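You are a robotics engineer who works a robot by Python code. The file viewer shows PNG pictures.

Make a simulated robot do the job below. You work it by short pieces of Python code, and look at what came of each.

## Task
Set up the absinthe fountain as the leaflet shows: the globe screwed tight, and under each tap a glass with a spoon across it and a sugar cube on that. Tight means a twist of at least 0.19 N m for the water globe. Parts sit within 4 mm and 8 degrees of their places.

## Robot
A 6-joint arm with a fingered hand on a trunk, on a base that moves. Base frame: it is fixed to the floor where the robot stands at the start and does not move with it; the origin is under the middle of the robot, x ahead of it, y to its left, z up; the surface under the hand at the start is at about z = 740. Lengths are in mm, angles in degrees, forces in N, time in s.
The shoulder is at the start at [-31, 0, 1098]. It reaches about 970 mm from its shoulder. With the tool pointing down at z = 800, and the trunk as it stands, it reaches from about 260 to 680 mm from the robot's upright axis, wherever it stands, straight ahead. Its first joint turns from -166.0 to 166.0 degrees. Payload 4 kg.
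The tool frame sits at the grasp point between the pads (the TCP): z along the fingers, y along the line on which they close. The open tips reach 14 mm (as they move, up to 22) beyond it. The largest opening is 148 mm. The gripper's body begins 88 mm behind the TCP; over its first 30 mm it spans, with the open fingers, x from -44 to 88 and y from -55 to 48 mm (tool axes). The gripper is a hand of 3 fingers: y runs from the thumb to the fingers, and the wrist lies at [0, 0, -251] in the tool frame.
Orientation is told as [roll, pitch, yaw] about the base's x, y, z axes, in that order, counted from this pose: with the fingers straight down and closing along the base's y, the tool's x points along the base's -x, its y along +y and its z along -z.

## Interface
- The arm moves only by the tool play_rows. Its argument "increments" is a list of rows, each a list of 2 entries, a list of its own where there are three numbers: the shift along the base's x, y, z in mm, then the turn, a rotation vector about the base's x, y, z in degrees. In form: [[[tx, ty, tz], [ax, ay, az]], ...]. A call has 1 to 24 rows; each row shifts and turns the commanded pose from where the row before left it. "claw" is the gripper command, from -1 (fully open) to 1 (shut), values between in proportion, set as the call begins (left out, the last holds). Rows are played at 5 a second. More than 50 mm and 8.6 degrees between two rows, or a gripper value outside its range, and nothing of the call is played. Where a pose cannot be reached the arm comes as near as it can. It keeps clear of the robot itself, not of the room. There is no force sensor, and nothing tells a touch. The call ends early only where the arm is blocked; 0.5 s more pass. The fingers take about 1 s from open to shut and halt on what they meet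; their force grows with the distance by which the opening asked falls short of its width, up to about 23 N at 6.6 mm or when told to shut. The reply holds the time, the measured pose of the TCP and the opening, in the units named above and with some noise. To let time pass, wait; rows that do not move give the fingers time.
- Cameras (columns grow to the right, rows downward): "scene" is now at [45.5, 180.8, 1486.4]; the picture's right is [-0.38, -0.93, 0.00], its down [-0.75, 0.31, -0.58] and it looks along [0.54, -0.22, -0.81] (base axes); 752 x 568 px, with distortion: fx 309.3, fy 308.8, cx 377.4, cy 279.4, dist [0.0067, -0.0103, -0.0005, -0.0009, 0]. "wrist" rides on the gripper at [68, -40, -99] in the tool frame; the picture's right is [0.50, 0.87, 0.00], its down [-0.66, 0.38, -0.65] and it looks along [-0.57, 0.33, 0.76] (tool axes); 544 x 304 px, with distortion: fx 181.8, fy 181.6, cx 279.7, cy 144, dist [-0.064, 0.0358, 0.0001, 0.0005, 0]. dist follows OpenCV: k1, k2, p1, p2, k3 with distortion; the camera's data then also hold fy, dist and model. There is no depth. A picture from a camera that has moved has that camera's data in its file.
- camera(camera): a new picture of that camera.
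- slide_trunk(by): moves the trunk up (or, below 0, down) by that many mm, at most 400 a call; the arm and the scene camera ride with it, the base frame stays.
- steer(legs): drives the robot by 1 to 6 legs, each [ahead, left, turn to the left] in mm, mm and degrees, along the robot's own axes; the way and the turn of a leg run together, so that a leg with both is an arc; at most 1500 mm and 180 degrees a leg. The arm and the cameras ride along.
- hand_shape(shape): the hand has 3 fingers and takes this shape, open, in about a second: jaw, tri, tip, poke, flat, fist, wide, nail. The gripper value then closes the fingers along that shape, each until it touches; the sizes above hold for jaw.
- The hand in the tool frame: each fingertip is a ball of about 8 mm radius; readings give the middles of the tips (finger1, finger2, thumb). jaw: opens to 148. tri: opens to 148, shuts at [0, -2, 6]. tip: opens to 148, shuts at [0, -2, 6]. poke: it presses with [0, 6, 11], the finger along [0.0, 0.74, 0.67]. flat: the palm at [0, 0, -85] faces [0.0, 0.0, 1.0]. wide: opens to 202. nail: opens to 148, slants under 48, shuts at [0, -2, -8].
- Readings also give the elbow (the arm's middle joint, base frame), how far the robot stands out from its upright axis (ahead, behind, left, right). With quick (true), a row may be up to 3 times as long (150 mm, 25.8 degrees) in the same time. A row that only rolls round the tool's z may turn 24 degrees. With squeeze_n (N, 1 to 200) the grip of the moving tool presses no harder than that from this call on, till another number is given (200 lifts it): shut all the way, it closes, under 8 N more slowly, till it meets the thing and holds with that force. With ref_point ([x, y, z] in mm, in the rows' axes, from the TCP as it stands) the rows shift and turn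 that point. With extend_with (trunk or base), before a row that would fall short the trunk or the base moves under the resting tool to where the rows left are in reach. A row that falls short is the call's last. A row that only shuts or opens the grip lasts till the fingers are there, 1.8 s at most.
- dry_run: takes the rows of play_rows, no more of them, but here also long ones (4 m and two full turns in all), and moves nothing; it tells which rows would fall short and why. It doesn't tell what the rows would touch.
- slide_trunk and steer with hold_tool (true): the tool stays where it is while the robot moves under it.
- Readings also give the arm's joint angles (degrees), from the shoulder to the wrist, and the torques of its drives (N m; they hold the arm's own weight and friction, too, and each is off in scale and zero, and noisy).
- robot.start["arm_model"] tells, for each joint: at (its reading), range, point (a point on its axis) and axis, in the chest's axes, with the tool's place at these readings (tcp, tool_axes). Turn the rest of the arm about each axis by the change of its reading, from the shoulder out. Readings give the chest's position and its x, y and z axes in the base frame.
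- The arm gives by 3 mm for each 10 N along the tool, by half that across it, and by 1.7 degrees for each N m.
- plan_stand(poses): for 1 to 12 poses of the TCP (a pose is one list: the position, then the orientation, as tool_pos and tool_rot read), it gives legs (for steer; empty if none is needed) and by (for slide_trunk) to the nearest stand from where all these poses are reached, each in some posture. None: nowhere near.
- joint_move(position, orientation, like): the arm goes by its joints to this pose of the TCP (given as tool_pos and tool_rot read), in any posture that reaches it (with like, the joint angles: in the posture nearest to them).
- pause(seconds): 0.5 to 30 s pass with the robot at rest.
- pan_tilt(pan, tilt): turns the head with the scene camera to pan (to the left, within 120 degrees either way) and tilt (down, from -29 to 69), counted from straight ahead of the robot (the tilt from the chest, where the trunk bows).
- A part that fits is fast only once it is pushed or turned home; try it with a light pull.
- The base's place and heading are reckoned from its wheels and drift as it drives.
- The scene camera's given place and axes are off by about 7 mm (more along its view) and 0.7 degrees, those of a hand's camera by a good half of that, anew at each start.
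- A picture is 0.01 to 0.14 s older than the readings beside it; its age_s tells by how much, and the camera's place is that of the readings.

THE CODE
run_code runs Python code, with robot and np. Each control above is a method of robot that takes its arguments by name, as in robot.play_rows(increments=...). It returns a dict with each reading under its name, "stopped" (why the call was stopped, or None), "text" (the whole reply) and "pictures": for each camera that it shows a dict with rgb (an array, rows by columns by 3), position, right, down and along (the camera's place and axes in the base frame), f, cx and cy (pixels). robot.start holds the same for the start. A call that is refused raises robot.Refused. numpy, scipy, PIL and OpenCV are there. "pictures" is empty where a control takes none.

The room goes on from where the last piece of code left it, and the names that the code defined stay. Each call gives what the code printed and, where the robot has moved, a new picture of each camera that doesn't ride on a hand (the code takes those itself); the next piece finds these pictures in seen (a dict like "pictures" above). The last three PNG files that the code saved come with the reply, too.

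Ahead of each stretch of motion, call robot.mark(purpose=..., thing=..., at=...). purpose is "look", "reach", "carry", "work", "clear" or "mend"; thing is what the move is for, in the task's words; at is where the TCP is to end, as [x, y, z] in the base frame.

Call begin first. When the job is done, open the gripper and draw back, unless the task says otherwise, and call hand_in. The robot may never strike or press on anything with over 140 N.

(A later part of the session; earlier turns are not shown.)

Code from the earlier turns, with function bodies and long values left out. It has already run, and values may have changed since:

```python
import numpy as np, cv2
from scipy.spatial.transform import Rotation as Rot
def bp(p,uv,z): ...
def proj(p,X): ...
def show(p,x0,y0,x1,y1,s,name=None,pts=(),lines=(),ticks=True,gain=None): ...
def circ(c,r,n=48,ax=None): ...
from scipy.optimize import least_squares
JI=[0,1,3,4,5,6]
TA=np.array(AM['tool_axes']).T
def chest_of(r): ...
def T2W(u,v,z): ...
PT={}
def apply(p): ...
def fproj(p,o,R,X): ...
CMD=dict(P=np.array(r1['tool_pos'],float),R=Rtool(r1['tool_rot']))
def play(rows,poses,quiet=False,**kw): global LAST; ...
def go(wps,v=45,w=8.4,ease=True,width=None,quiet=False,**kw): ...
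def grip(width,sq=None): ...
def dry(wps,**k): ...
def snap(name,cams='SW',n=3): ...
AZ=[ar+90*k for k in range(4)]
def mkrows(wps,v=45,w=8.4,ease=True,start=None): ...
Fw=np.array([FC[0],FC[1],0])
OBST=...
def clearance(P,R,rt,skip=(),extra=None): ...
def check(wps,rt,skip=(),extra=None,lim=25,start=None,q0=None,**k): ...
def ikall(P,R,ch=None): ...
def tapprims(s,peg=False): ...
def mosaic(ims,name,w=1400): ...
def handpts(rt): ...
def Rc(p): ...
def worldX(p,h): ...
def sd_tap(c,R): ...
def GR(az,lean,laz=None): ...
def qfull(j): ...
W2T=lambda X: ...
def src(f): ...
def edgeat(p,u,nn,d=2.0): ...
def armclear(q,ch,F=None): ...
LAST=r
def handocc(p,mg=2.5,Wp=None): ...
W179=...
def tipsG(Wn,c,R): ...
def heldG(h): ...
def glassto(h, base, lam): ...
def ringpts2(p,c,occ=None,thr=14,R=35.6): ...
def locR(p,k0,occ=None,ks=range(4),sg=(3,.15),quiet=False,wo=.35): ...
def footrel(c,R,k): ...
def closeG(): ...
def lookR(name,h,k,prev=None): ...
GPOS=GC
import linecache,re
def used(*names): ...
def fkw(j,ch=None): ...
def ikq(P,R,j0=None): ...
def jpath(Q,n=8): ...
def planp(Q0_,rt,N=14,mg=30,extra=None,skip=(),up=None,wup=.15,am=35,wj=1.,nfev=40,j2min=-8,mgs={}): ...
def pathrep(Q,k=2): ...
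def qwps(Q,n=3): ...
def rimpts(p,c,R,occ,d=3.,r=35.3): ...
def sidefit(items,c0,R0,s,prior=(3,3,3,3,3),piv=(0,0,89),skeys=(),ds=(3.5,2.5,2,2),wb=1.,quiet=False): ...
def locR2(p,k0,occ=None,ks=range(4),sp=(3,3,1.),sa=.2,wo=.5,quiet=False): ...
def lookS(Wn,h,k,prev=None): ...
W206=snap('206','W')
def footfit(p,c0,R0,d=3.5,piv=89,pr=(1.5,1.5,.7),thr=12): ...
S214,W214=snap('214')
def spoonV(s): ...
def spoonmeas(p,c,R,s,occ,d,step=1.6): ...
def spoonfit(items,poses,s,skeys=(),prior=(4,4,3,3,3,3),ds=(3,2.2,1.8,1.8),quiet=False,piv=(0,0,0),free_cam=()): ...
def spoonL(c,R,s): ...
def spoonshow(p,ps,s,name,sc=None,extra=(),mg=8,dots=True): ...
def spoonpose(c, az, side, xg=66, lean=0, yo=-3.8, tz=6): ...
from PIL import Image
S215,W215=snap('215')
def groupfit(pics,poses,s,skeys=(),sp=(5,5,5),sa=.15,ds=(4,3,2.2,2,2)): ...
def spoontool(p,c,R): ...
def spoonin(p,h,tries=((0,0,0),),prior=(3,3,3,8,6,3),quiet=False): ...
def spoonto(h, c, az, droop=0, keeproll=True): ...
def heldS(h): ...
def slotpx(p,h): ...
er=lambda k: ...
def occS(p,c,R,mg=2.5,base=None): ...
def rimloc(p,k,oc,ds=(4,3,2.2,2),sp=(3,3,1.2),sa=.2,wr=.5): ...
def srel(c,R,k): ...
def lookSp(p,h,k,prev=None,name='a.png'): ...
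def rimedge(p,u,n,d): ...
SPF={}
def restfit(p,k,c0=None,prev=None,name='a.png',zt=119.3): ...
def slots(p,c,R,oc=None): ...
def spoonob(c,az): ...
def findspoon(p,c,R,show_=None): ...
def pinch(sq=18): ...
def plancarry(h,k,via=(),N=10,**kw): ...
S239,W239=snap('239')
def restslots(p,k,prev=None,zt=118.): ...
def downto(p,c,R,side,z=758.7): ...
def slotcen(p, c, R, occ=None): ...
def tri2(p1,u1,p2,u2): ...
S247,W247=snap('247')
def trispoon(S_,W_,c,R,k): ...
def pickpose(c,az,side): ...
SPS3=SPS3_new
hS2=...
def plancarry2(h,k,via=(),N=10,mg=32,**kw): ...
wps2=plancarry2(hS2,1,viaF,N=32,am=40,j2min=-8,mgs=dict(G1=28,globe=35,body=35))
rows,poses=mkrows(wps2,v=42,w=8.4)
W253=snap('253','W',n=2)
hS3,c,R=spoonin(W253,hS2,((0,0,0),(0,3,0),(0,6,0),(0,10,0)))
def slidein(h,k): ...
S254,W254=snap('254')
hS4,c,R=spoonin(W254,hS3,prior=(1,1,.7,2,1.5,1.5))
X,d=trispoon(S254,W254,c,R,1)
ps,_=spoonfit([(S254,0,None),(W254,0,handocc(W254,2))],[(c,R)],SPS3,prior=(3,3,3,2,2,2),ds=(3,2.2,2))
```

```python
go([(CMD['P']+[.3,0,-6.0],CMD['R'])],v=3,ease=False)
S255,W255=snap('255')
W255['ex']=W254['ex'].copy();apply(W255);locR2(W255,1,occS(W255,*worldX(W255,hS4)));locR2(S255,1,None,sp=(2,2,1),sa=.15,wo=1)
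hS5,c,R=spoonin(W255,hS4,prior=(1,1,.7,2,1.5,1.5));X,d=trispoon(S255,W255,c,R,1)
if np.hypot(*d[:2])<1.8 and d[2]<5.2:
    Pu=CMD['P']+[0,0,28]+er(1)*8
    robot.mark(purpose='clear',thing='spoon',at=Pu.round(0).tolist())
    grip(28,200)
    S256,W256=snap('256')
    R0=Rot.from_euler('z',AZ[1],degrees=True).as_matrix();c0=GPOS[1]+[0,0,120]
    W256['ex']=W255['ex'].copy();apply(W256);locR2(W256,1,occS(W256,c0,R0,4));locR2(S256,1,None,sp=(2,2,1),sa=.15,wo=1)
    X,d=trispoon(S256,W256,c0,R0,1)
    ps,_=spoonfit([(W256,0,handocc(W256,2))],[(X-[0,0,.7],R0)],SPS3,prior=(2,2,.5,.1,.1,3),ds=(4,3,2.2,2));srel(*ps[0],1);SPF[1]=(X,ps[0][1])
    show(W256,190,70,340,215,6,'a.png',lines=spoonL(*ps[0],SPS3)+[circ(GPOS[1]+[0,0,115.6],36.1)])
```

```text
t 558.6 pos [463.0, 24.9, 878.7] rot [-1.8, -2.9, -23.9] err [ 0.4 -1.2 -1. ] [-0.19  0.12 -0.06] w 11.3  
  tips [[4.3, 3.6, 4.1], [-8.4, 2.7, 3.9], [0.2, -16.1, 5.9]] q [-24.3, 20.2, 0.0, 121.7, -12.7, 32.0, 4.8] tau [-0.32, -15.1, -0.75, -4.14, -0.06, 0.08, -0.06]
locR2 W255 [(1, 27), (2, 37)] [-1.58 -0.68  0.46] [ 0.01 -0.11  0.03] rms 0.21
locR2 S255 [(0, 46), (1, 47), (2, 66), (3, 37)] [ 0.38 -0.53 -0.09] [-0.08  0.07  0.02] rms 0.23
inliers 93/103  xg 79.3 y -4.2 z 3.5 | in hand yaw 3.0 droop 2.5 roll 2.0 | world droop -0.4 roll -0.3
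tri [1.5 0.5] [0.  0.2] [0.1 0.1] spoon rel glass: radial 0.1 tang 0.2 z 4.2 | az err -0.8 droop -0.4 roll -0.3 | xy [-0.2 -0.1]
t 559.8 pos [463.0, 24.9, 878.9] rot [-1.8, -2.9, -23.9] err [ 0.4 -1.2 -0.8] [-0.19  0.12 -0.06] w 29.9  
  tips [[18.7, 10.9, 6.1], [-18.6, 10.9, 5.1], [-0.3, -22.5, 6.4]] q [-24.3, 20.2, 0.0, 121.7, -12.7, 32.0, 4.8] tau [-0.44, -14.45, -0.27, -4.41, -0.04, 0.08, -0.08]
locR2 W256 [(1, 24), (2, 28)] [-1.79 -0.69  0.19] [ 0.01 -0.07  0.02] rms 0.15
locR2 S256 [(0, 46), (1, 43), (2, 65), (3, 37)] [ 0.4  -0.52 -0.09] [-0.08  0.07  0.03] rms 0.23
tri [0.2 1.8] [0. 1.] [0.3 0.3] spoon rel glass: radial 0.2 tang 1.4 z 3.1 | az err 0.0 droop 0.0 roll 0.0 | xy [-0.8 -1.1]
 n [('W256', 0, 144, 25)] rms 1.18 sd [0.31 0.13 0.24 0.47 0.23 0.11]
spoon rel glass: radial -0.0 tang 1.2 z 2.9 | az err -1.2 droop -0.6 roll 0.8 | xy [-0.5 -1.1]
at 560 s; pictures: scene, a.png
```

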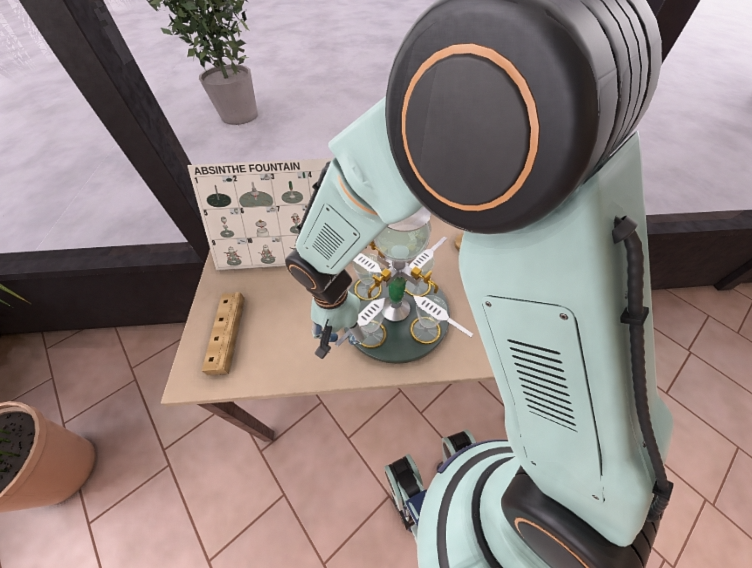

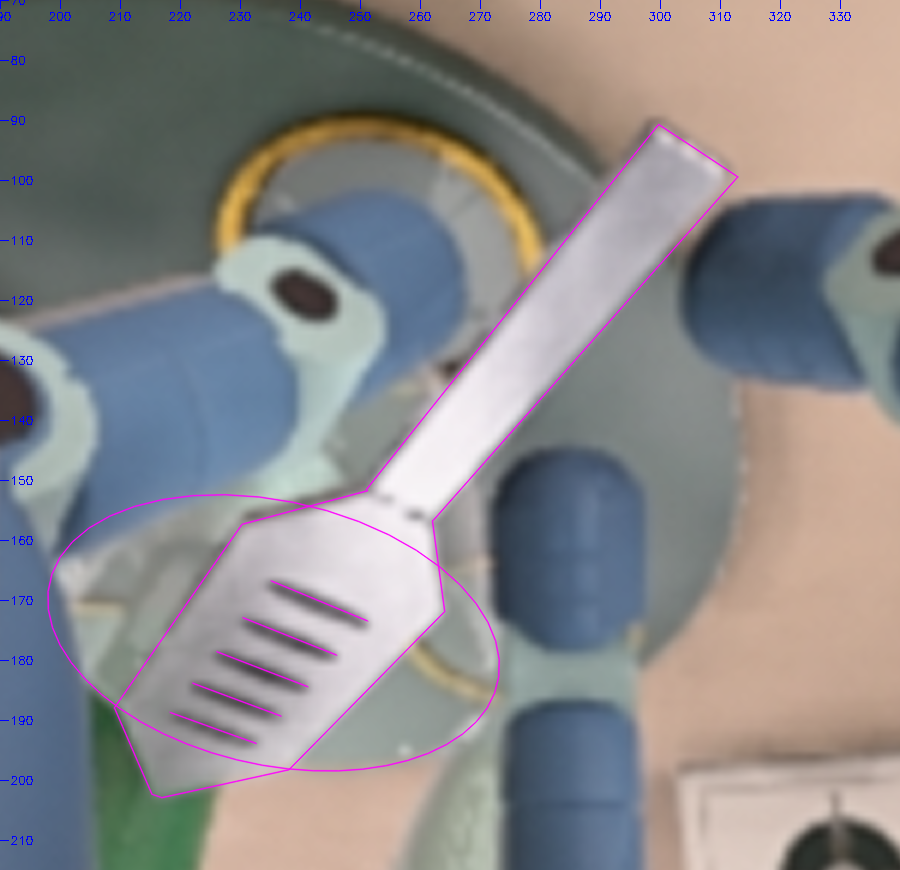

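```python
OBST['S1']=spoonob(SPF[1][0]-[0,0,1.5],AZ[1])
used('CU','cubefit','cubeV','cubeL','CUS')
def cubeV(s): return np.array([[x*s['a']/2,y*s['b']/2,z*s['h']] for z in (0,1) for x,y in ((-1,-1),(1,-1),(1,1),(-1,1))])
CE=[(0,1),(1,2),(2,3),(3,0),(4,5),(5,6),(6,7),(7,4),(0,4),(1,5),(2,6),(3,7)]
CF=[((0,1,2,3),(0,0,-1)),((4,5,6,7),(0,0,1)),((0,1,5,4),(0,-1,0)),((1,2,6,5),(1,0,0)),((2,3,7,6),(0,1,0)),((3,0,4,7),(-1,0,0))]
def cubeedges(p,c,R,s):
    V_=cubeV(s);cam=(p['position']-c)@R;vis=[(cam-V_[f[0]])@np.array(n)>0 for f,n in CF];out=[]
    for a,b in CE:
        v=[vis[i] for i,(f,n) in enumerate(CF) if a in f and b in f]
        if any(v): out.append((a,b,not all(v)))
    return out
def cubemeas(p,c,R,s,occ,d,inner=True):
    V_=cubeV(s);u=proj(p,c+V_@R.T);out=[];H_,W_=p['rgb'].shape[:2];E=cubeedges(p,c,R,s)
    for a,b,sil in E:
        if not(sil or inner): continue
        e=u[b]-u[a];L=np.linalg.norm(e)
        if L<3.2: continue
        n=np.array([e[1],-e[0]])/L
        for t in np.linspace(1.4/L,1-1.4/L,max(2,int(L/1.2))):
            x=u[a]+e*t;Pn=x+np.outer([-d,0,d],n)
            if Pn.min()<1 or Pn[:,0].max()>W_-2 or Pn[:,1].max()>H_-2: continue
            ii=np.round(Pn*3).astype(int)
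            if occ is not None and occ[ii[:,1],ii[:,0]].any(): continue
            near=[abs(np.cross(np.r_[(u[j]-u[i])/np.linalg.norm(u[j]-u[i]),0],np.r_[x-u[i],0])[2]) for i,j,_ in E if len({i,j}&{a,b})==0 and np.linalg.norm(u[j]-u[i])>3 and 0<(x-u[i])@(u[j]-u[i])/np.linalg.norm(u[j]-u[i])**2<1]
            if not sil and near and min(near)<d+.8: continue
            m=edgeat(p,x,n,d)
            if m is not None: out.append((a,b,t,m,n,sil))
    return out
def cubefit(items,poses,s,skeys=(),prior=(4,4,.01,.01,.01,10),ds=(3,2.2,1.8,1.6),quiet=False,inner=True,piv=(0,0,0)):
    n=len(poses);x=np.zeros(6*n+len(skeys));piv=np.array(piv,float)
    def un(x):
        ps=[]
        for i,(c0,R0) in enumerate(poses):
            R=Rot.from_rotvec(np.radians(x[6*i+3:6*i+6])).as_matrix()@R0;ps.append((c0+x[6*i:6*i+3]+R0@piv-R@piv,R))
        s2=dict(s);[s2.__setitem__(k,s[k]+x[6*n+j]) for j,k in enumerate(skeys)];return ps,s2
    for d in ds:
        ps,s2=un(x);D=[]
        for p,k,occ in items:
            M=cubemeas(p,*ps[k],s2,occ,d*(1 if p['cam']=='wrist' else .8),inner and p['cam']=='wrist')
            if M: D.append((p,k)+tuple(np.array([m[i] for m in M]) for i in range(6))+(Rc(p),))
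        def f(x):
            ps,s2=un(x);V_=cubeV(s2);r=[]
            for p,k,a,b,t,T,N,sil,Rq in D:
                c,R=ps[k];L=V_[a]*(1-t[:,None])+V_[b]*t[:,None];r.append(((fproj(p,p['position'],Rq,c+L@R.T)-T)*N).sum(1)/.4)
            return np.concatenate(r+[x[:6*n]/np.tile(prior,n),x[6*n:]/3.])
        so=least_squares(f,x,loss='soft_l1');x=so.x
    cubefit.D=D;cubefit.x=x;cubefit.cost=np.sqrt(np.mean(so.fun**2));cubefit.inl=int((abs(so.fun[:-len(x)])<1).sum());ps,s2=un(x)
    if not quiet: print(' n',[(d_[0]['name'],d_[1],len(d_[2])) for d_ in D],'rms %.2f'%cubefit.cost,'sd',np.sqrt(np.diag(np.linalg.inv(so.jac.T@so.jac)))[:6].round(2))
    return ps,s2
def cubeL(p,c,R,s): V_=c+cubeV(s)@R.T;return [V_[[a,b]] for a,b,_ in cubeedges(p,c,R,s)]
def cubeshow(p,ps,s,name=None,sc=None,mg=8,extra=()):
    L=[l for c,R in ps for l in cubeL(p,c,R,s)];u=proj(p,np.vstack(L));lo=np.maximum(u.min(0)-mg,0);hi=np.minimum(u.max(0)+mg,p['rgb'].shape[1::-1]);z=sc or min(14,900/max(hi-lo))
    im=show(p,*lo,*hi,z,None,lines=L+list(extra))
    if name: mosaic([im],name)
    return im
yawR=lambda a:Rot.from_euler('z',a,degrees=True).as_matrix()
yawof=lambda R:np.degrees(np.arctan2(R[1,0],R[0,0]))
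CUS=dict(a=16.,b=16.,h=12.)
CU=[(T2W(u_,v_,742),yawR(18.7)) for u_,v_ in ((586,-551),(544,-559),(495,-557),(450,-549))]
ims=[show(p,*np.maximum(proj(p,np.array([c for c,_ in CU])).min(0)-16,0),*np.minimum(proj(p,np.array([c for c,_ in CU])).max(0)+16,p['rgb'].shape[1::-1]),z,None,lines=[l for c,R in CU for l in cubeL(p,c,R,CUS)]) for p,z in ((W179,7),(W239,8),(S247 if False else S239,10))]
for im,n in zip(ims,'abc'): mosaic([im],n+'.png')
```

```text
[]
at 560 s; pictures: a.png, b.png, c.png
```

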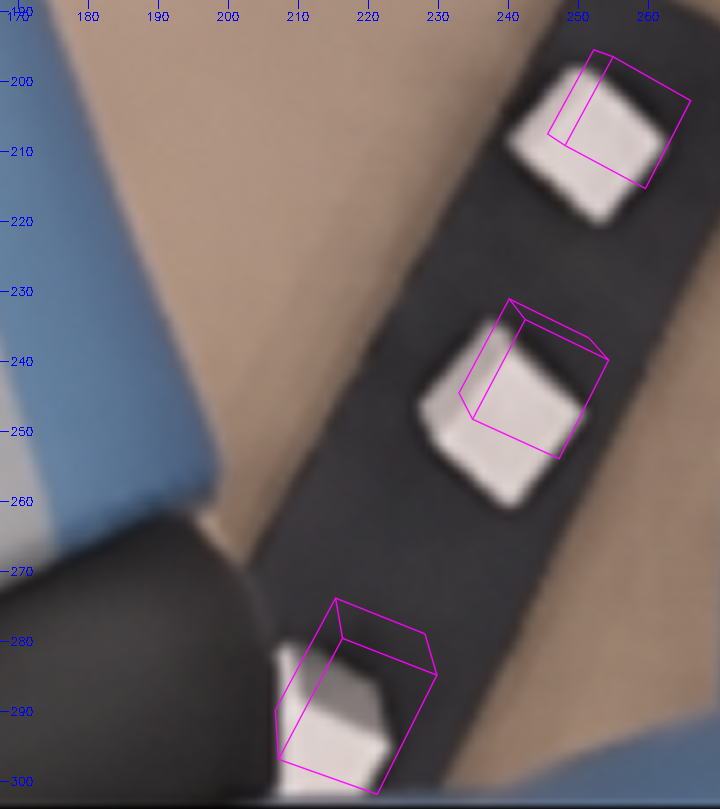

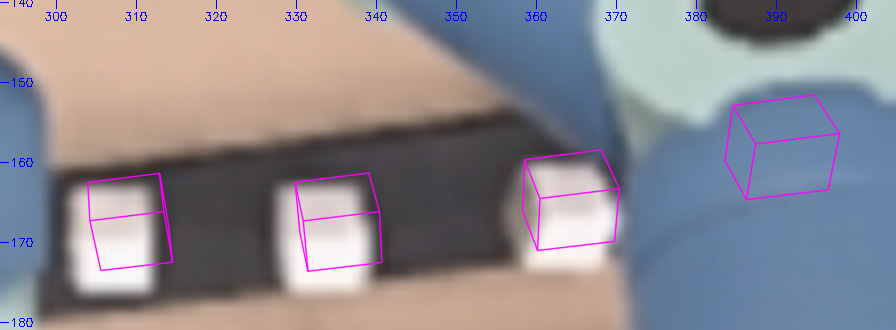

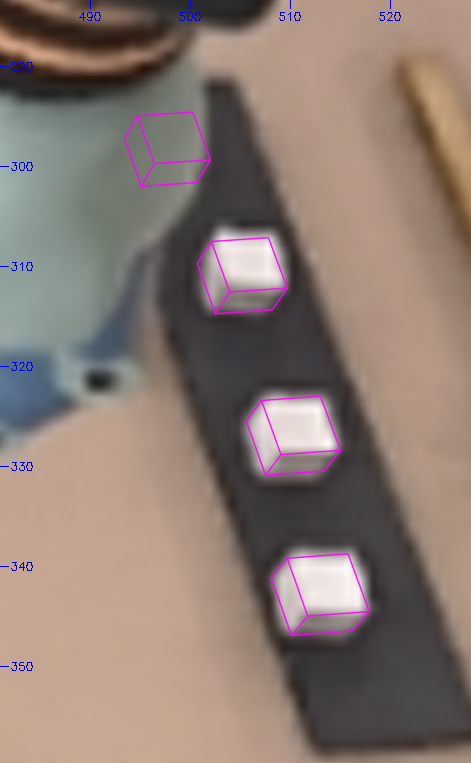

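```python
CUS=dict(a=16.,b=16.,h=16.)
locR2(S214,1,None,sp=(2,2,1),sa=.15,wo=1,quiet=True) if False else None
Sx=S215;locR2(Sx,1,None,sp=(2,2,1),sa=.15,wo=1)
CU=[(c_+[0,0,1],yawR(18.7+y_)) for (c_,_),y_ in zip(CU,(-13,-13,-4,-4))]
CU1,s_=cubefit([(Sx,k,None) for k in range(4)],CU,CUS,ds=(3,2.5,2,2))
CU1,s_=cubefit([(Sx,k,None) for k in range(4)],CU1,CUS,skeys=('a','b','h'),ds=(2,2));print(s_,[(np.round(W2T(c_),1).tolist(),round(yawof(R_),1)) for c_,R_ in CU1])
a=cubeshow(Sx,CU1,s_,'a.png')
ini=[(bp(W179,np.array(uv),759.)-[0,0,16],R_) for uv,(c_,R_) in zip(((251.5,209),(240.5,250)),CU1)]
ps,s2=cubefit([(W179,k,handocc(W179,2)) for k in range(2)],ini,CUS,skeys=('a','b','h'),ds=(4,3,2.2,2));print(s2,[(np.round(W2T(c_),1).tolist(),round(yawof(R_),1)) for c_,R_ in ps]);cubeshow(W179,ps,s2,'b.png')
ps,s2=cubefit([(W239,k,handocc(W239,2)) for k in range(3)],CU1[1:],CUS,skeys=('a','b','h'),ds=(4,3,2.2,2));print(s2,[(np.round(W2T(c_),1).tolist(),round(yawof(R_),1)) for c_,R_ in ps]);cubeshow(W239,ps,s2,'c.png')
```

```text
locR2 S215 [(0, 46), (1, 69), (2, 66), (3, 38)] [ 0.19 -0.63 -0.2 ] [-0.06  0.07 -0.01] rms 0.22
 n [('S215', 0, 18), ('S215', 1, 22), ('S215', 2, 22), ('S215', 3, 22)] rms 0.31 sd [0.49 0.38 0.01 0.01 0.01 4.64]
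 n [('S215', 0, 20), ('S215', 1, 20), ('S215', 2, 23), ('S215', 3, 22)] rms 0.20 sd [0.59 0.37 0.01 0.01 0.01 4.76]
{'a': np.float64(14.80617441085269), 'b': np.float64(15.545165410186675), 'h': np.float64(16.898345361978034)} [([584.4, -549.4], np.float64(1.7)), ([543.2, -557.5], np.float64(3.4)), ([493.3, -554.7], np.float64(11.4)), ([449.0, -547.6], np.float64(10.1))]
 n [('W179', 0, 62)] rms 0.29 sd [0.11 0.2  0.01 0.01 0.01 0.78]
{'a': np.float64(16.980664585890665), 'b': np.float64(17.99949389495958), 'h': np.float64(11.39334269686087)} [([580.0, -547.9], np.float64(6.3)), ([537.8, -556.0], np.float64(3.4))]
 n [('W239', 1, 53), ('W239', 2, 52)] rms 0.38 sd [ 4.    4.    0.01  0.01  0.01 10.  ]
{'a': np.float64(17.23904342511275), 'b': np.float64(16.718647421813884), 'h': np.float64(15.461828549311383)} [([543.2, -557.5], np.float64(3.4)), ([490.8, -558.4], np.float64(16.6)), ([445.4, -550.9], np.float64(10.8))]
at 560 s; pictures: a.png, b.png, c.png
```

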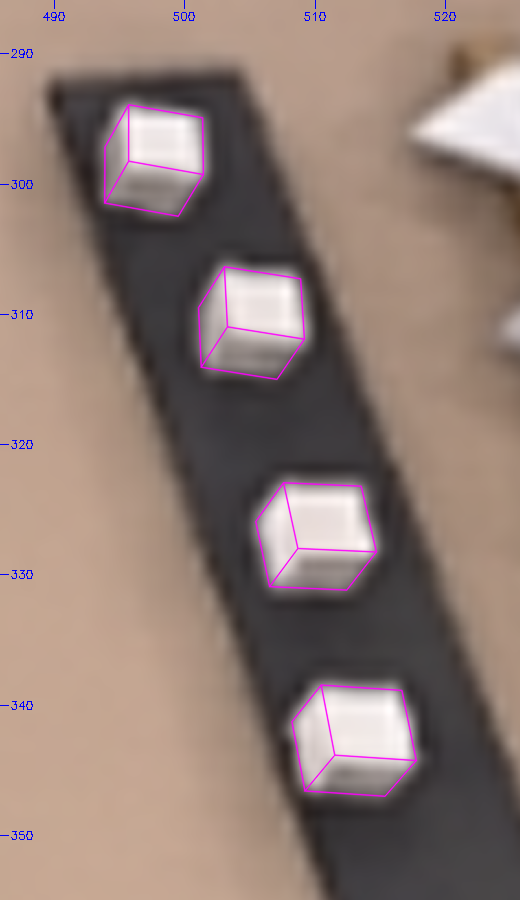

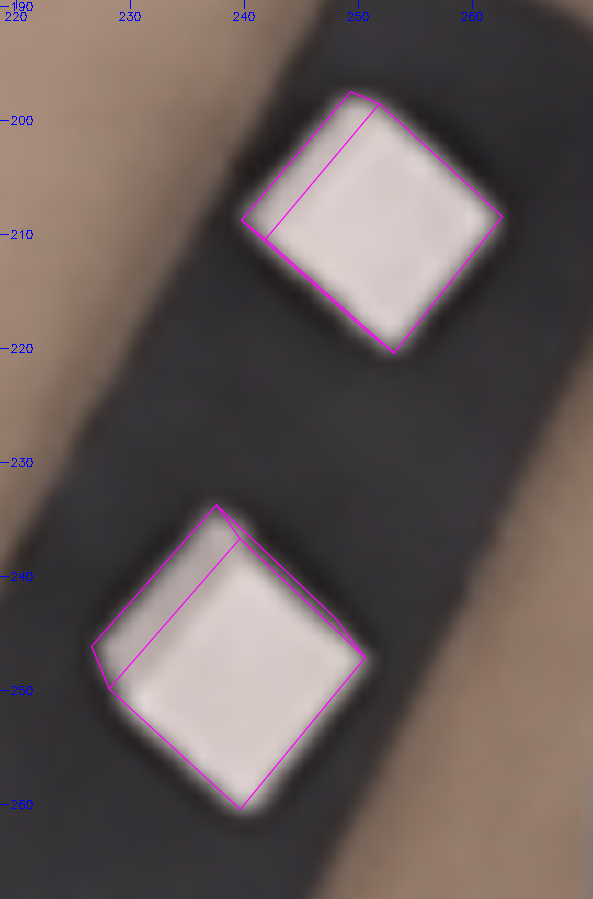

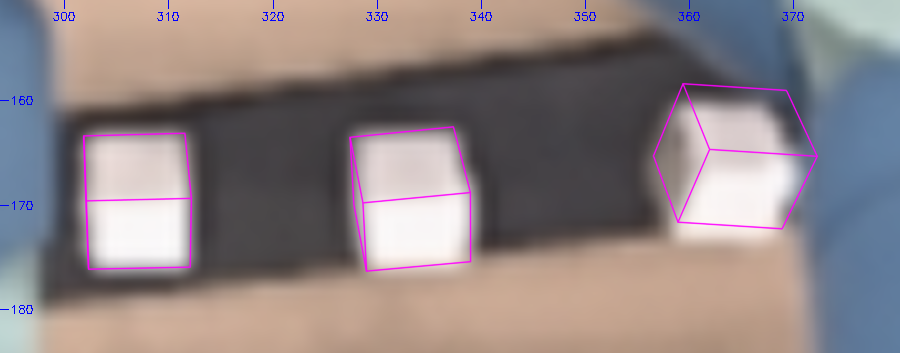

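```python
def cubepose(c,az,lean,hz=11.,yc=-2.5):
    # c: middle of the cube's base; thumb toward az, wrist leaning toward az
    R=GR(az,lean,az);return np.array(c,float)+[0,0,hz]-R@[0,yc,6],R
ch=chest_of(LAST)
for k in range(4):
  for ln in (2,5,8,12):
    P,R=cubepose(GPOS[k]+[0,0,120],AZ[k],ln);q=ikall(P,R)
    print(k,ln,P.round(0),q,round(armclear(qfull(q),ch)),{n:(round(float(v[0])),str(v[1])) for n,v in clearance(P,R,22).items() if v[0]<25})
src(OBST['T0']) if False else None
for (c_,R_),az in zip(CU1,(275,274,104,190)):
    P,R=cubepose(c_,az,6);print(P.round(0),ikall(P,R))
```

```text
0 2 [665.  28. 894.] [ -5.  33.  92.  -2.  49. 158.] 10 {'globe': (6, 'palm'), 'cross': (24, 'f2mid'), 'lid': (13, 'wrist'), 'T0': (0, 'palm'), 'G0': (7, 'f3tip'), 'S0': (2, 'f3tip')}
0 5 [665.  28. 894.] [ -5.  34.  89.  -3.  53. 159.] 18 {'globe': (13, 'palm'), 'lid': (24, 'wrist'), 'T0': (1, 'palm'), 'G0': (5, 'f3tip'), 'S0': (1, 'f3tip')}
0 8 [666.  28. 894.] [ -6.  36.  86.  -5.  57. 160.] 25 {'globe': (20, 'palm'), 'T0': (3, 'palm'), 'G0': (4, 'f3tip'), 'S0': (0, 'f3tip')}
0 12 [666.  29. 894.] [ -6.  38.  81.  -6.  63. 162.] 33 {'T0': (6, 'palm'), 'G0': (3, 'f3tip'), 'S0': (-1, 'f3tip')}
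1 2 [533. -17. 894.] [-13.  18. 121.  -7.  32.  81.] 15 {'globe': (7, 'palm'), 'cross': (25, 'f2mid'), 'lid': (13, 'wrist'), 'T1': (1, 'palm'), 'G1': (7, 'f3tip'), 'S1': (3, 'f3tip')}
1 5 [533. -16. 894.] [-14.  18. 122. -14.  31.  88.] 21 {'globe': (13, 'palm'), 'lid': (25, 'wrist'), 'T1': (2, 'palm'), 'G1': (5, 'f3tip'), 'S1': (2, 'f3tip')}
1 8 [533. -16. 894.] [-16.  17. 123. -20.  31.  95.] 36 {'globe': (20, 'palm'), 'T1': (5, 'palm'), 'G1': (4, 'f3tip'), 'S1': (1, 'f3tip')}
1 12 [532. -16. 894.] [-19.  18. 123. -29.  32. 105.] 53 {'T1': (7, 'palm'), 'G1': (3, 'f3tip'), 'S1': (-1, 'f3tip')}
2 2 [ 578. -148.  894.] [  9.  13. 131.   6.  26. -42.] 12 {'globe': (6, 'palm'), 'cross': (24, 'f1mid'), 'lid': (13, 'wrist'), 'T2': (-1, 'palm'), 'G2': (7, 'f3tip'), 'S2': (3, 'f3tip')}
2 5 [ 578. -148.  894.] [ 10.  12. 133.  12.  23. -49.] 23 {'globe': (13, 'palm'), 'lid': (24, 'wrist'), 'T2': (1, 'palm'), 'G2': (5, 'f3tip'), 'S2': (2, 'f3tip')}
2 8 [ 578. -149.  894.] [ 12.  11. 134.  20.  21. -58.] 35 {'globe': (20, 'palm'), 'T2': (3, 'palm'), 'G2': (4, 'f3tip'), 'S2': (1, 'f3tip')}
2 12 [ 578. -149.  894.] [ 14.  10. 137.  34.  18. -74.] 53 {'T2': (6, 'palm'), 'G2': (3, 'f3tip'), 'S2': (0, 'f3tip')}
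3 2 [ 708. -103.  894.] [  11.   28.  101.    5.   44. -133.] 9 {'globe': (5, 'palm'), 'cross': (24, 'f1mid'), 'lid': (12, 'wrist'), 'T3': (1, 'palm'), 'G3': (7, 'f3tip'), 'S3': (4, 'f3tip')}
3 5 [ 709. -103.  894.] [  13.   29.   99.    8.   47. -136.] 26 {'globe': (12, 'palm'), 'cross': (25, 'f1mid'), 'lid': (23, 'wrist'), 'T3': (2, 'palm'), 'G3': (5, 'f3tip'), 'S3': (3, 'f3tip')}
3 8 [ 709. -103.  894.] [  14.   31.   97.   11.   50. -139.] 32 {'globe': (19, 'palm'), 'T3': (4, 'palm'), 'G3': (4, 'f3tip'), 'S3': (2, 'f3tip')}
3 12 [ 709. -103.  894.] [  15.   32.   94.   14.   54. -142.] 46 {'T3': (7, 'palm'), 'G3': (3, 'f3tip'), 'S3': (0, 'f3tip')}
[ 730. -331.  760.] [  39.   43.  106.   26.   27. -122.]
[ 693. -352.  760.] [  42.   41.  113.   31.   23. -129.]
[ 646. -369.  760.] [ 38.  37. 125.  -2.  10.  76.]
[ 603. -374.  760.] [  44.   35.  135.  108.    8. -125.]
at 560 s; pictures: none, as the robot has not moved
```

```python
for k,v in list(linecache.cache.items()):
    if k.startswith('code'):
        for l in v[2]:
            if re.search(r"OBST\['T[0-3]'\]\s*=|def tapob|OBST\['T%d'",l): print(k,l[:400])
print(TA if 'TA' in globals() else None)
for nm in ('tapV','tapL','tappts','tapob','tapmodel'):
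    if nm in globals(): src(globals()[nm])
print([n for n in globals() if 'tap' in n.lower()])
```

```text
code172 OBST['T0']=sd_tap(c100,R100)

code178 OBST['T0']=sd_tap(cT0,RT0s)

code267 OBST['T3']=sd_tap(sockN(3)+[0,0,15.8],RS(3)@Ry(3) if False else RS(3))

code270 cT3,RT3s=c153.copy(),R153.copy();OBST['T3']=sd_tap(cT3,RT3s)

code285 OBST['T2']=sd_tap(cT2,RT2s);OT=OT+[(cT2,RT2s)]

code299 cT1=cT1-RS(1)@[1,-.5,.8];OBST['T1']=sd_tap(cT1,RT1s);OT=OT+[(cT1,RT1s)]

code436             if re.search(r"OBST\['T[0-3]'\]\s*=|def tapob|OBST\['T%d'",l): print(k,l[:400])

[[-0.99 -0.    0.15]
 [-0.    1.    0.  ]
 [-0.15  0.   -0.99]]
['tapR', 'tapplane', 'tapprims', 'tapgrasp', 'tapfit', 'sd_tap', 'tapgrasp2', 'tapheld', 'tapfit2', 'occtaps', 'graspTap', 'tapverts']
at 560 s; pictures: none, as the robot has not moved
```

```python
show(W214,140,140,330,300,7,'a.png')
show(W206,140,130,330,304,6,'b.png')
show(S215,350,225,450,305,12,'c.png')
```

```text
at 560 s; pictures: a.png, b.png, c.png
```

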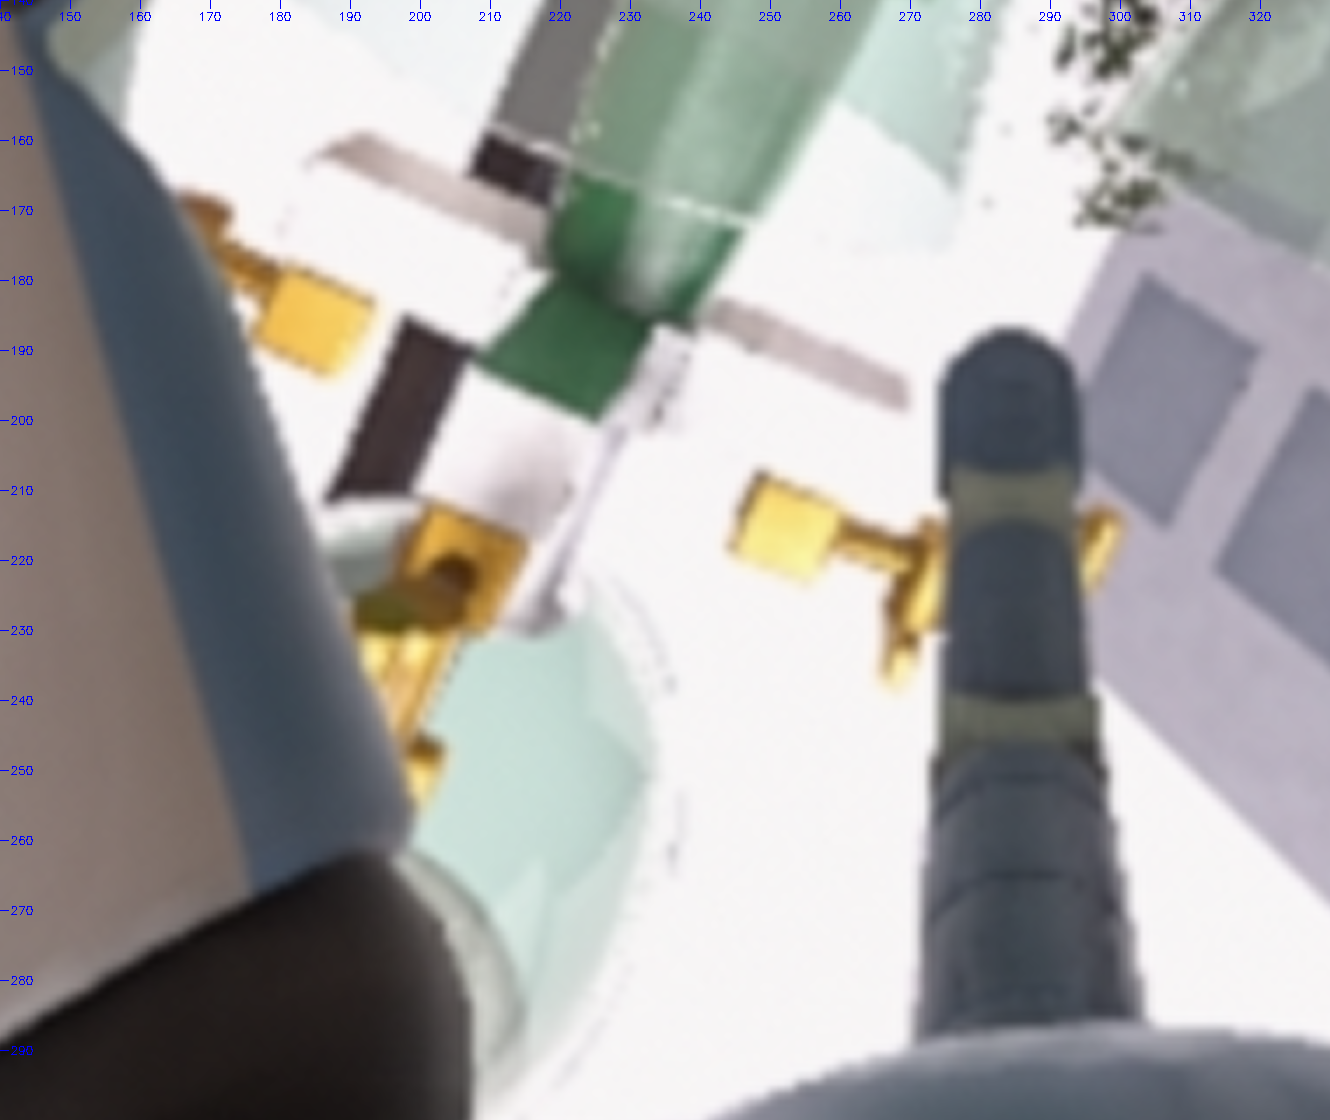

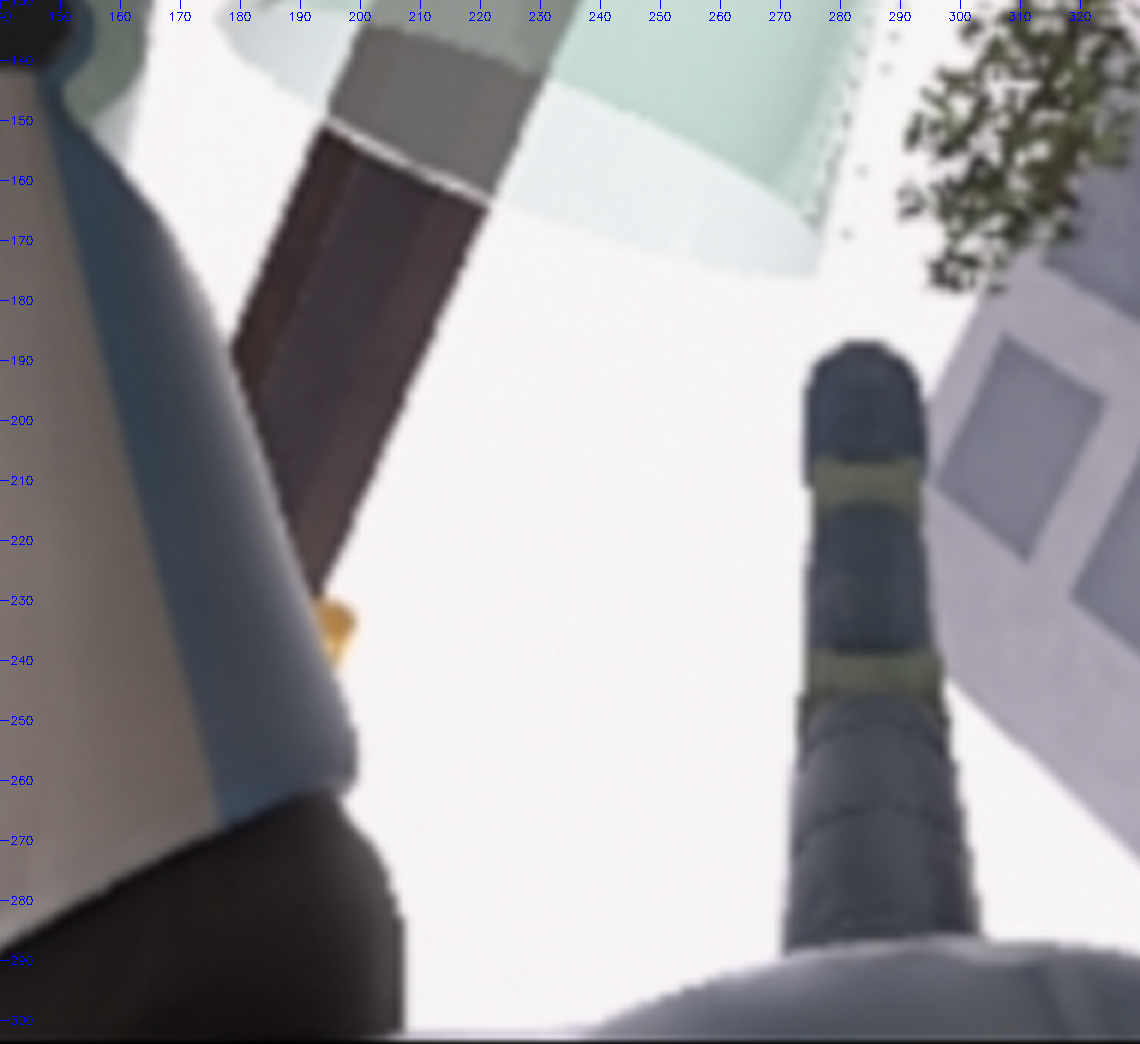

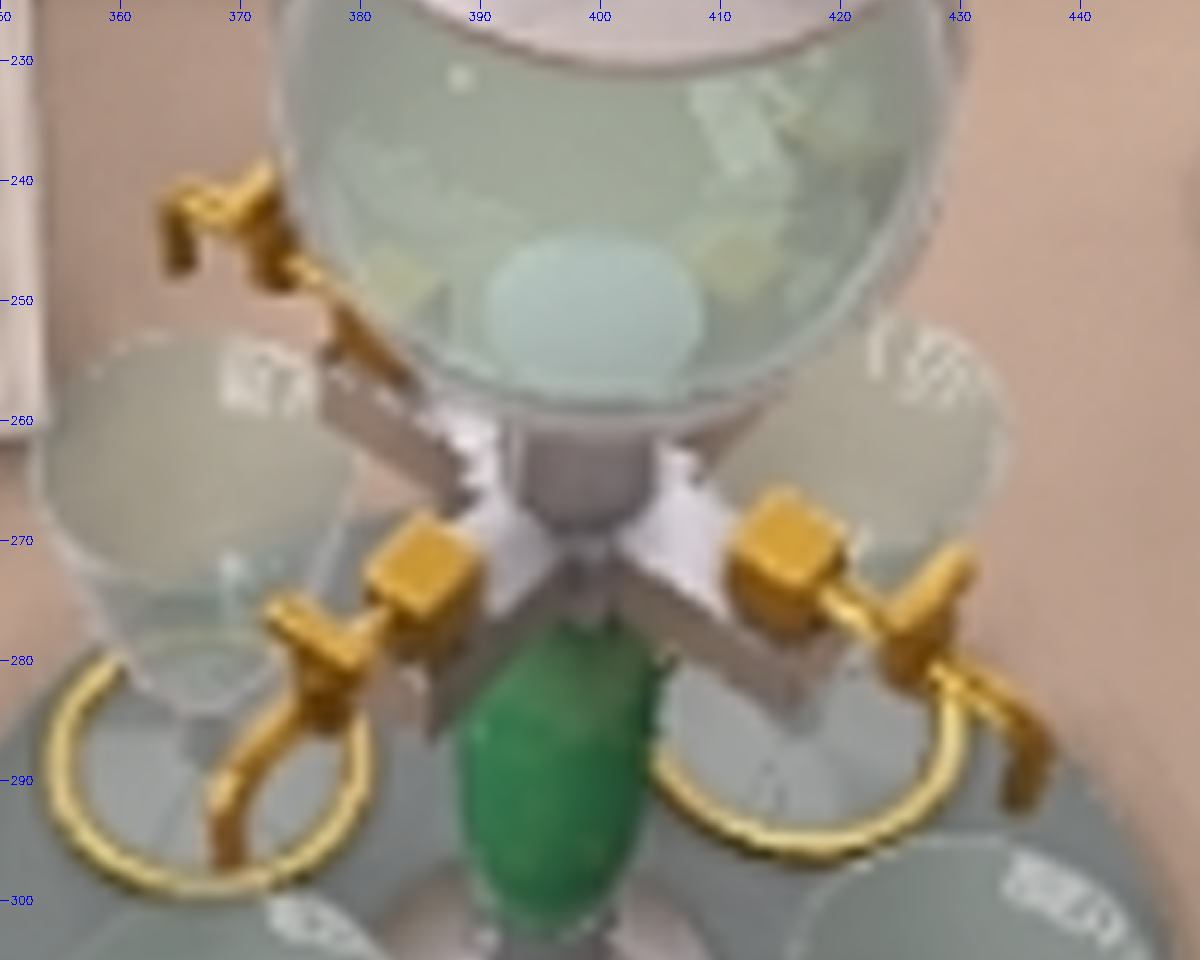

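```python
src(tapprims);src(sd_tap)
k=2;rr=np.arange(0,220,.5);zz=np.arange(860,1160,.5);A,B=np.meshgrid(rr,zz[::-1]);img=np.full(A.shape+(3,),255,np.uint8)
best=np.full(A.shape,1e9)
for lat in (-8,-4,0,4,8):
    X=np.r_[Fw[:2],0]+A.reshape(-1,1)*er(k)+lat*np.cross([0,0,1.],er(k))+B.reshape(-1,1)*[0,0,1.]
    best=np.minimum(best,np.min([OBST[n](X) for n in('T2','globe','lid','cross','G2','S2','stem')],0).reshape(A.shape))
img[best<=0]=(200,160,40);img=cv2.resize(img,None,fx=2,fy=2)
for ln,col in ((8,(255,0,0)),(14,(0,0,255))):
    P,R=cubepose(GPOS[k]+[0,0,120],AZ[k],ln,hz=11+(ln-8)*.3);pts,rad,lab=handpts(19);X=P+pts@R.T-np.r_[Fw[:2],0]
    for x,r_,l in zip(X,rad,lab):
        if abs(x@np.cross([0,0,1.],er(k)))<r_+14: cv2.circle(img,(int(x@er(k)*4),int((1160-x[2])*4)),int(r_*4),col,1)
Image.fromarray(img).save('a.png')
for k in range(4):
    X=np.r_[Fw[:2],0]+np.stack(np.meshgrid(np.arange(30,115,1.),np.arange(-20,21,1.),np.arange(925,990,.5),indexing='ij'),-1).reshape(-1,3)@np.array([er(k),np.cross([0,0,1.],er(k)),[0,0,1.]])
    m=OBST['T%d'%k](X)<=0;Y=X[m];r_=(Y-np.r_[Fw[:2],0])@er(k);print(k,[(a,Y[(r_>=a)&(r_<a+10),2].max()) for a in range(40,110,10) if ((r_>=a)&(r_<a+10)).any()],r_.max())
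```

```text
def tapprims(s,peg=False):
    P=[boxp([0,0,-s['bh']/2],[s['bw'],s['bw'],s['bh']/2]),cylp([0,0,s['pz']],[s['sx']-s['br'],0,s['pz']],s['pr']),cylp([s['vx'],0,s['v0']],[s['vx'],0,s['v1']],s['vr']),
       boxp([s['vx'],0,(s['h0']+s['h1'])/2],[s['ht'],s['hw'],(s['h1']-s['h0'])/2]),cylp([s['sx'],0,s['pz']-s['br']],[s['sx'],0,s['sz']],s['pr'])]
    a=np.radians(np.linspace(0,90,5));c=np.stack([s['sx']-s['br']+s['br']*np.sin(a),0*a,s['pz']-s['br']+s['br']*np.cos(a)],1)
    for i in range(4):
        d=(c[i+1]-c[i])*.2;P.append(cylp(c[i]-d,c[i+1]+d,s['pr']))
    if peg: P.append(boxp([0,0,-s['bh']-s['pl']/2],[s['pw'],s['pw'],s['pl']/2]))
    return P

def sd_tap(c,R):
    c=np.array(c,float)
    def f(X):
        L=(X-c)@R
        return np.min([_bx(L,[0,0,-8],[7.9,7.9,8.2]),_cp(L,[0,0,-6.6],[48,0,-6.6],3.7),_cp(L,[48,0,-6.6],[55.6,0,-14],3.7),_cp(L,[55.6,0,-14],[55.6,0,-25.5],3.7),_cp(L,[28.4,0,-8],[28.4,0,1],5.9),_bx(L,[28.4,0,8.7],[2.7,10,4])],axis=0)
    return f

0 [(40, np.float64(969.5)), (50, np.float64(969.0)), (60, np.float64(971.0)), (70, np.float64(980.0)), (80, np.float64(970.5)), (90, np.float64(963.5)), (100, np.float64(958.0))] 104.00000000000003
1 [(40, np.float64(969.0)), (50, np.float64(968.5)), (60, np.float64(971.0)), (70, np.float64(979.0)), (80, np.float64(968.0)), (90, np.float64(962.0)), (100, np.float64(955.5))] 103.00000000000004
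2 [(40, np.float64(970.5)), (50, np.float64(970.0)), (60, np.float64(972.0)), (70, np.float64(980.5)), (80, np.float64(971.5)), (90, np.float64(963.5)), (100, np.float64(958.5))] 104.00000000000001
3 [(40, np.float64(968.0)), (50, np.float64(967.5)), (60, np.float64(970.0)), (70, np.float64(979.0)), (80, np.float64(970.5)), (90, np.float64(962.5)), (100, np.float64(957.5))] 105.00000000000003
at 560 s; pictures: a.png
```

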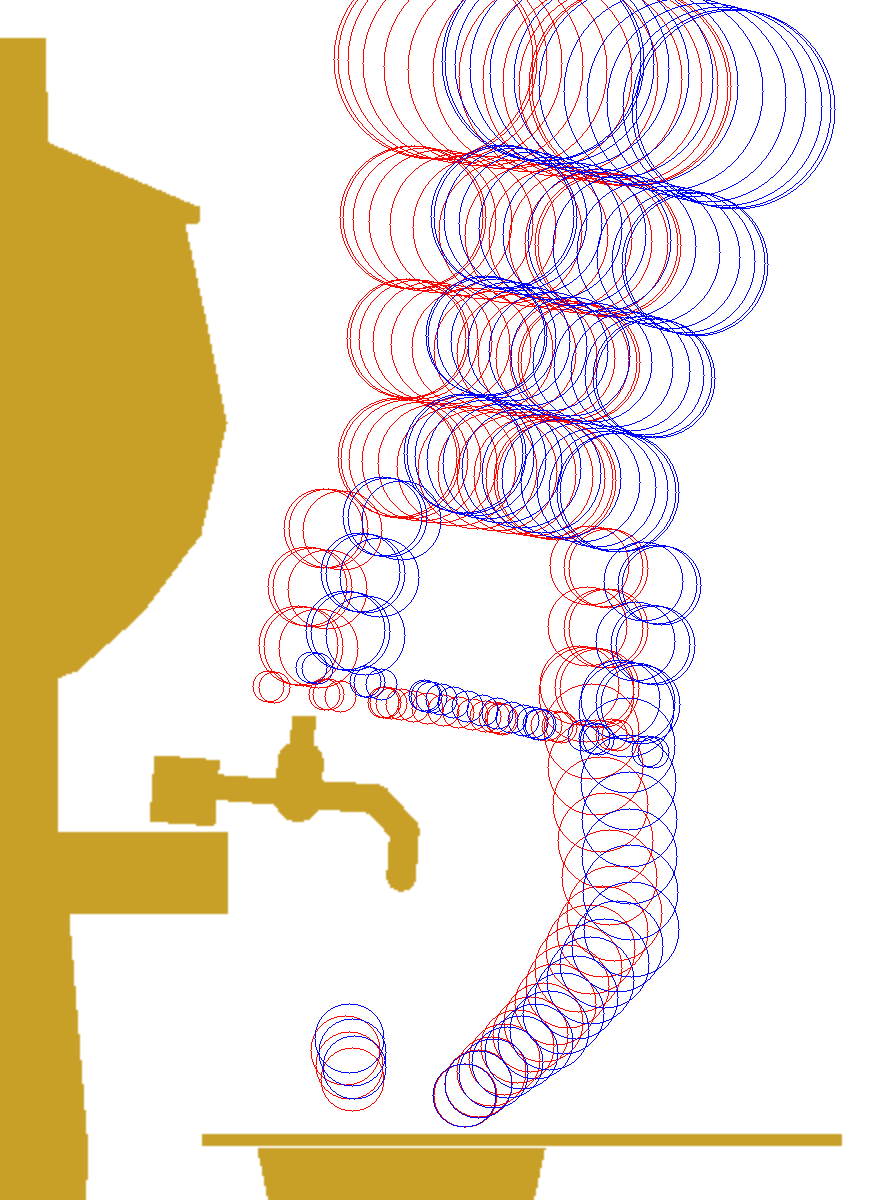

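```python
def cubeob(c,R):
    c=np.array(c,float);R=R.copy();return lambda X:np.linalg.norm(np.maximum(np.abs((X-c)@R-[0,0,8])-8,0),axis=1)
CUS=dict(a=16.,b=16.,h=16.)
CU2=[(T2W(u_,v_,743),yawR(y_)) for (u_,v_),y_ in zip(((582.5,-549),(541,-557),(492,-556),(447.5,-549)),(5,4,14,10.5))]
OBST['tray_old']=OBST.pop('tray');trayOB=OBST.pop('tray_old');spoonsOB=OBST.pop('spoons')
def barob(v0):
    Rt=yawR(18.7);c=T2W(512,v0,747);return lambda X:np.linalg.norm(np.maximum(np.abs((X-c)@Rt)-[105,6,7],0),axis=1)
OBST['bar1']=barob(-629);OBST['bar2']=barob(-698)
for i,(c_,R_) in enumerate(CU2): OBST['C%d'%i]=cubeob(c_,R_)
Pg,Rg=cubepose(CU2[0][0],275,9,hz=12.2)
print({n:(round(float(v[0]),1),str(v[1])) for n,v in clearance(Pg,Rg,23).items() if v[0]<25},ikall(Pg,Rg))
qs_=ikq(Pu,CMD['R'],np.array(LAST['joint angles'])[JI]);qe=ikq(Pg+[0,0,36],Rg)
via=[ikq(np.array(P,float),GR(*a)) for P,a in (([455,-50,955],(250,3,150)),([490,-160,970],(255,0,0)),([600,-280,930],(265,3,275)))]
Qp=planp([qs_]+via+[qe],24,N=18,mg=32,am=40,nfev=25,j2min=-7);pathrep(Qp,2)
wps=[(Pu,CMD['R'])]+qwps(Qp,2)
q=check(wps,23,lim=35,v=42,w=8.4);dry(wps,v=42)
```

```text
{'table': (4.3, 'f3tip'), 'C0': (4.1, 'f3tip'), 'C1': (17.2, 'f1tip')} [  41.   43.  106.   31.   29. -128.]
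[455.  30. 908.] [246.   3. 128.] [-26.  17. 121. -12.  36.   5.]
[444. -20. 941.] [249.   3.  70.] [-23.   8. 128.  -6.  40.  -6.]
[456. -75. 959.] [252.   5.  46.] [-15.   2. 132.  -3.  42. -19.]
[ 479. -129.  967.] [253.   6.  35.] [ -4.  -2. 135.  -0.  44. -34.]
[ 508. -179.  968.] [255.   6.  25.] [  8.  -2. 135.   2.  45. -49.]
[ 542. -217.  952.] [259.   6.   9.] [ 18.   2. 134.   5.  42. -65.]
[ 581. -245.  925.] [263.   6. 344.] [ 26.   9. 130.  10.  38. -81.]
[ 622. -271.  893.] [267.   6. 319.] [ 32.  17. 125.  15.  35. -96.]
[ 664. -295.  857.] [270.   7. 298.] [  36.   26.  119.   21.   33. -108.]
[ 707. -320.  818.] [273.   8. 282.] [  40.   34.  111.   26.   33. -120.]
[ 728. -332.  798.] [275.   9. 275.] [  41.   39.  107.   28.   32. -125.]
rows 16 ikerr 0.0 armclear 82 qmin [ -26.   -2.  107.  -12.   32. -125.] qmax [ 41.  39. 135.  28.  45.   5.] maxstep 3.6
   {'T2': (31.1, 'f2mid', [517.0, -192.0, 966.0]), 'T1': (31.7, 'f2mid', [445.0, -13.0, 937.0]), 'G1': (24.8, 'f2tip', [460.0, 28.0, 891.0]), 'body': (32.0, 'cam', [511.0, -182.0, 968.0]), 'S1': (5.3, 'f3tip', [460.0, 28.0, 891.0]), 'C0': (23.7, 'f3tip', [728.0, -332.0, 798.0]), 'C1': (34.2, 'f3tip', [728.0, -332.0, 798.0])}
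every row is in reach
fingertips at the last pose, as now bent (base frame): [[709.0, -322.0, 793.0], [746.0, -319.0, 794.0], [731.0, -353.0, 788.0]]
at 560 s; pictures: scene
```

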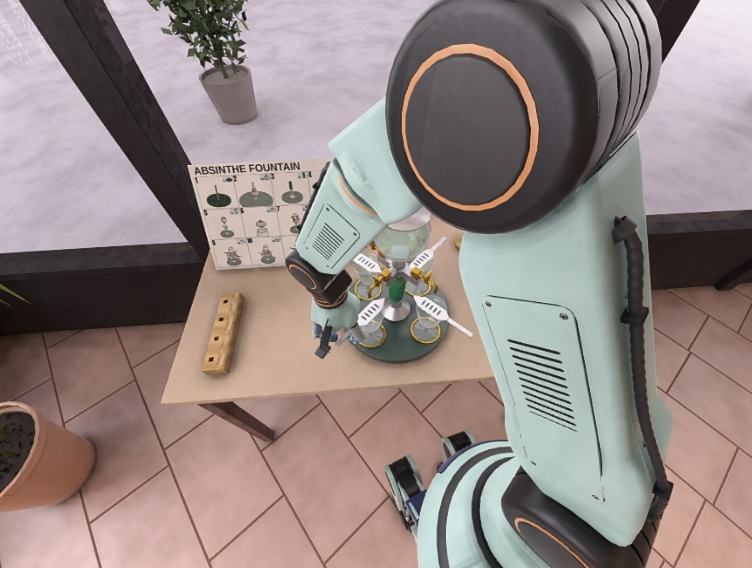

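```python
print(np.round([w[0] for w in wps[::4]]), wps[-1][0])
r=go([(Pu,CMD['R'])],v=15)
robot.mark(purpose='reach',thing='sugar cube',at=Pg.round(0).tolist())
r=go(wps[1:],v=42,width=30)
S,W=snap('257')
print(LAST['text'])
from PIL import Image
Image.fromarray(W['rgb'].astype(np.uint8)).resize((1632,912),Image.LANCZOS).save('w257.png')
```

```text
[[ 455.   30.  908.]
 [ 444.  -20.  941.]
 [ 456.  -75.  959.]
 [ 479. -129.  967.]
 [ 508. -179.  968.]
 [ 542. -217.  952.]
 [ 581. -245.  925.]
 [ 622. -271.  893.]
 [ 664. -295.  857.]
 [ 707. -320.  818.]] [ 727.68 -331.73  797.51]
t 560.5 pos [456.5, 29.9, 908.7] rot [-1.7, -2.9, -23.9] err [1.1 0.3 1. ] [-0.1   0.08 -0.06] w 29.5  
  tips [[18.7, 10.9, 6.1], [-19.3, 10.7, 6.6], [-0.5, -22.0, 4.3]] q [-25.9, 16.7, 0.0, 121.2, -11.8, 36.1, 5.1] tau [-0.33, -14.05, -0.71, -5.16, 0.0, 0.21, -0.08]
t 564.1 pos [727.9, -332.7, 795.4] rot [8.9, 0.1, 4.9] err [ 0.2 -1.  -2.1] [-0.08  0.05 -0.08] w 31.2  
  tips [[20.5, 11.0, 6.2], [-19.5, 12.3, 5.9], [0.4, -22.7, 5.6]] q [41.2, 39.2, 0.0, 106.5, 28.1, 32.4, -124.5] tau [2.04, -18.81, -0.07, -3.97, 0.13, 0.15, -0.09]
clock: 564.1
tool_pos: [727.9, -332.7, 795.4]
tool_rot: [8.9, 0.1, 4.9]
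width: 31.2
shape: jaw
fingertips: [[20.5, 11.0, 6.2], [-19.5, 12.3, 5.9], [0.4, -22.7, 5.6]]
joint angles: [41.2, 39.2, 0.0, 106.5, 28.1, 32.4, -124.5]
joint torques: [2.04, -18.81, -0.07, -3.97, 0.13, 0.15, -0.09]
elbow: [539.8, -326.3, 1334.1]
joints allow a turn about the tool's z of: [290.0, -40.0]
trunk travel left (down, up): [-250.0, 67.0]
robot x, y, heading: [270.4, -305.6, 35.8]
stands out: [416.0, 293.0, 353.0, 382.0]
chest position: [222.6, -339.7, 1102.7]
chest axes: [[0.8013, 0.5781, -0.1541], [-0.5851, 0.811, 0.0], [0.125, 0.0902, 0.9881]]
head pan, tilt: [-22.2, 54.4]
at 564 s; pictures: scene, w257.png
```

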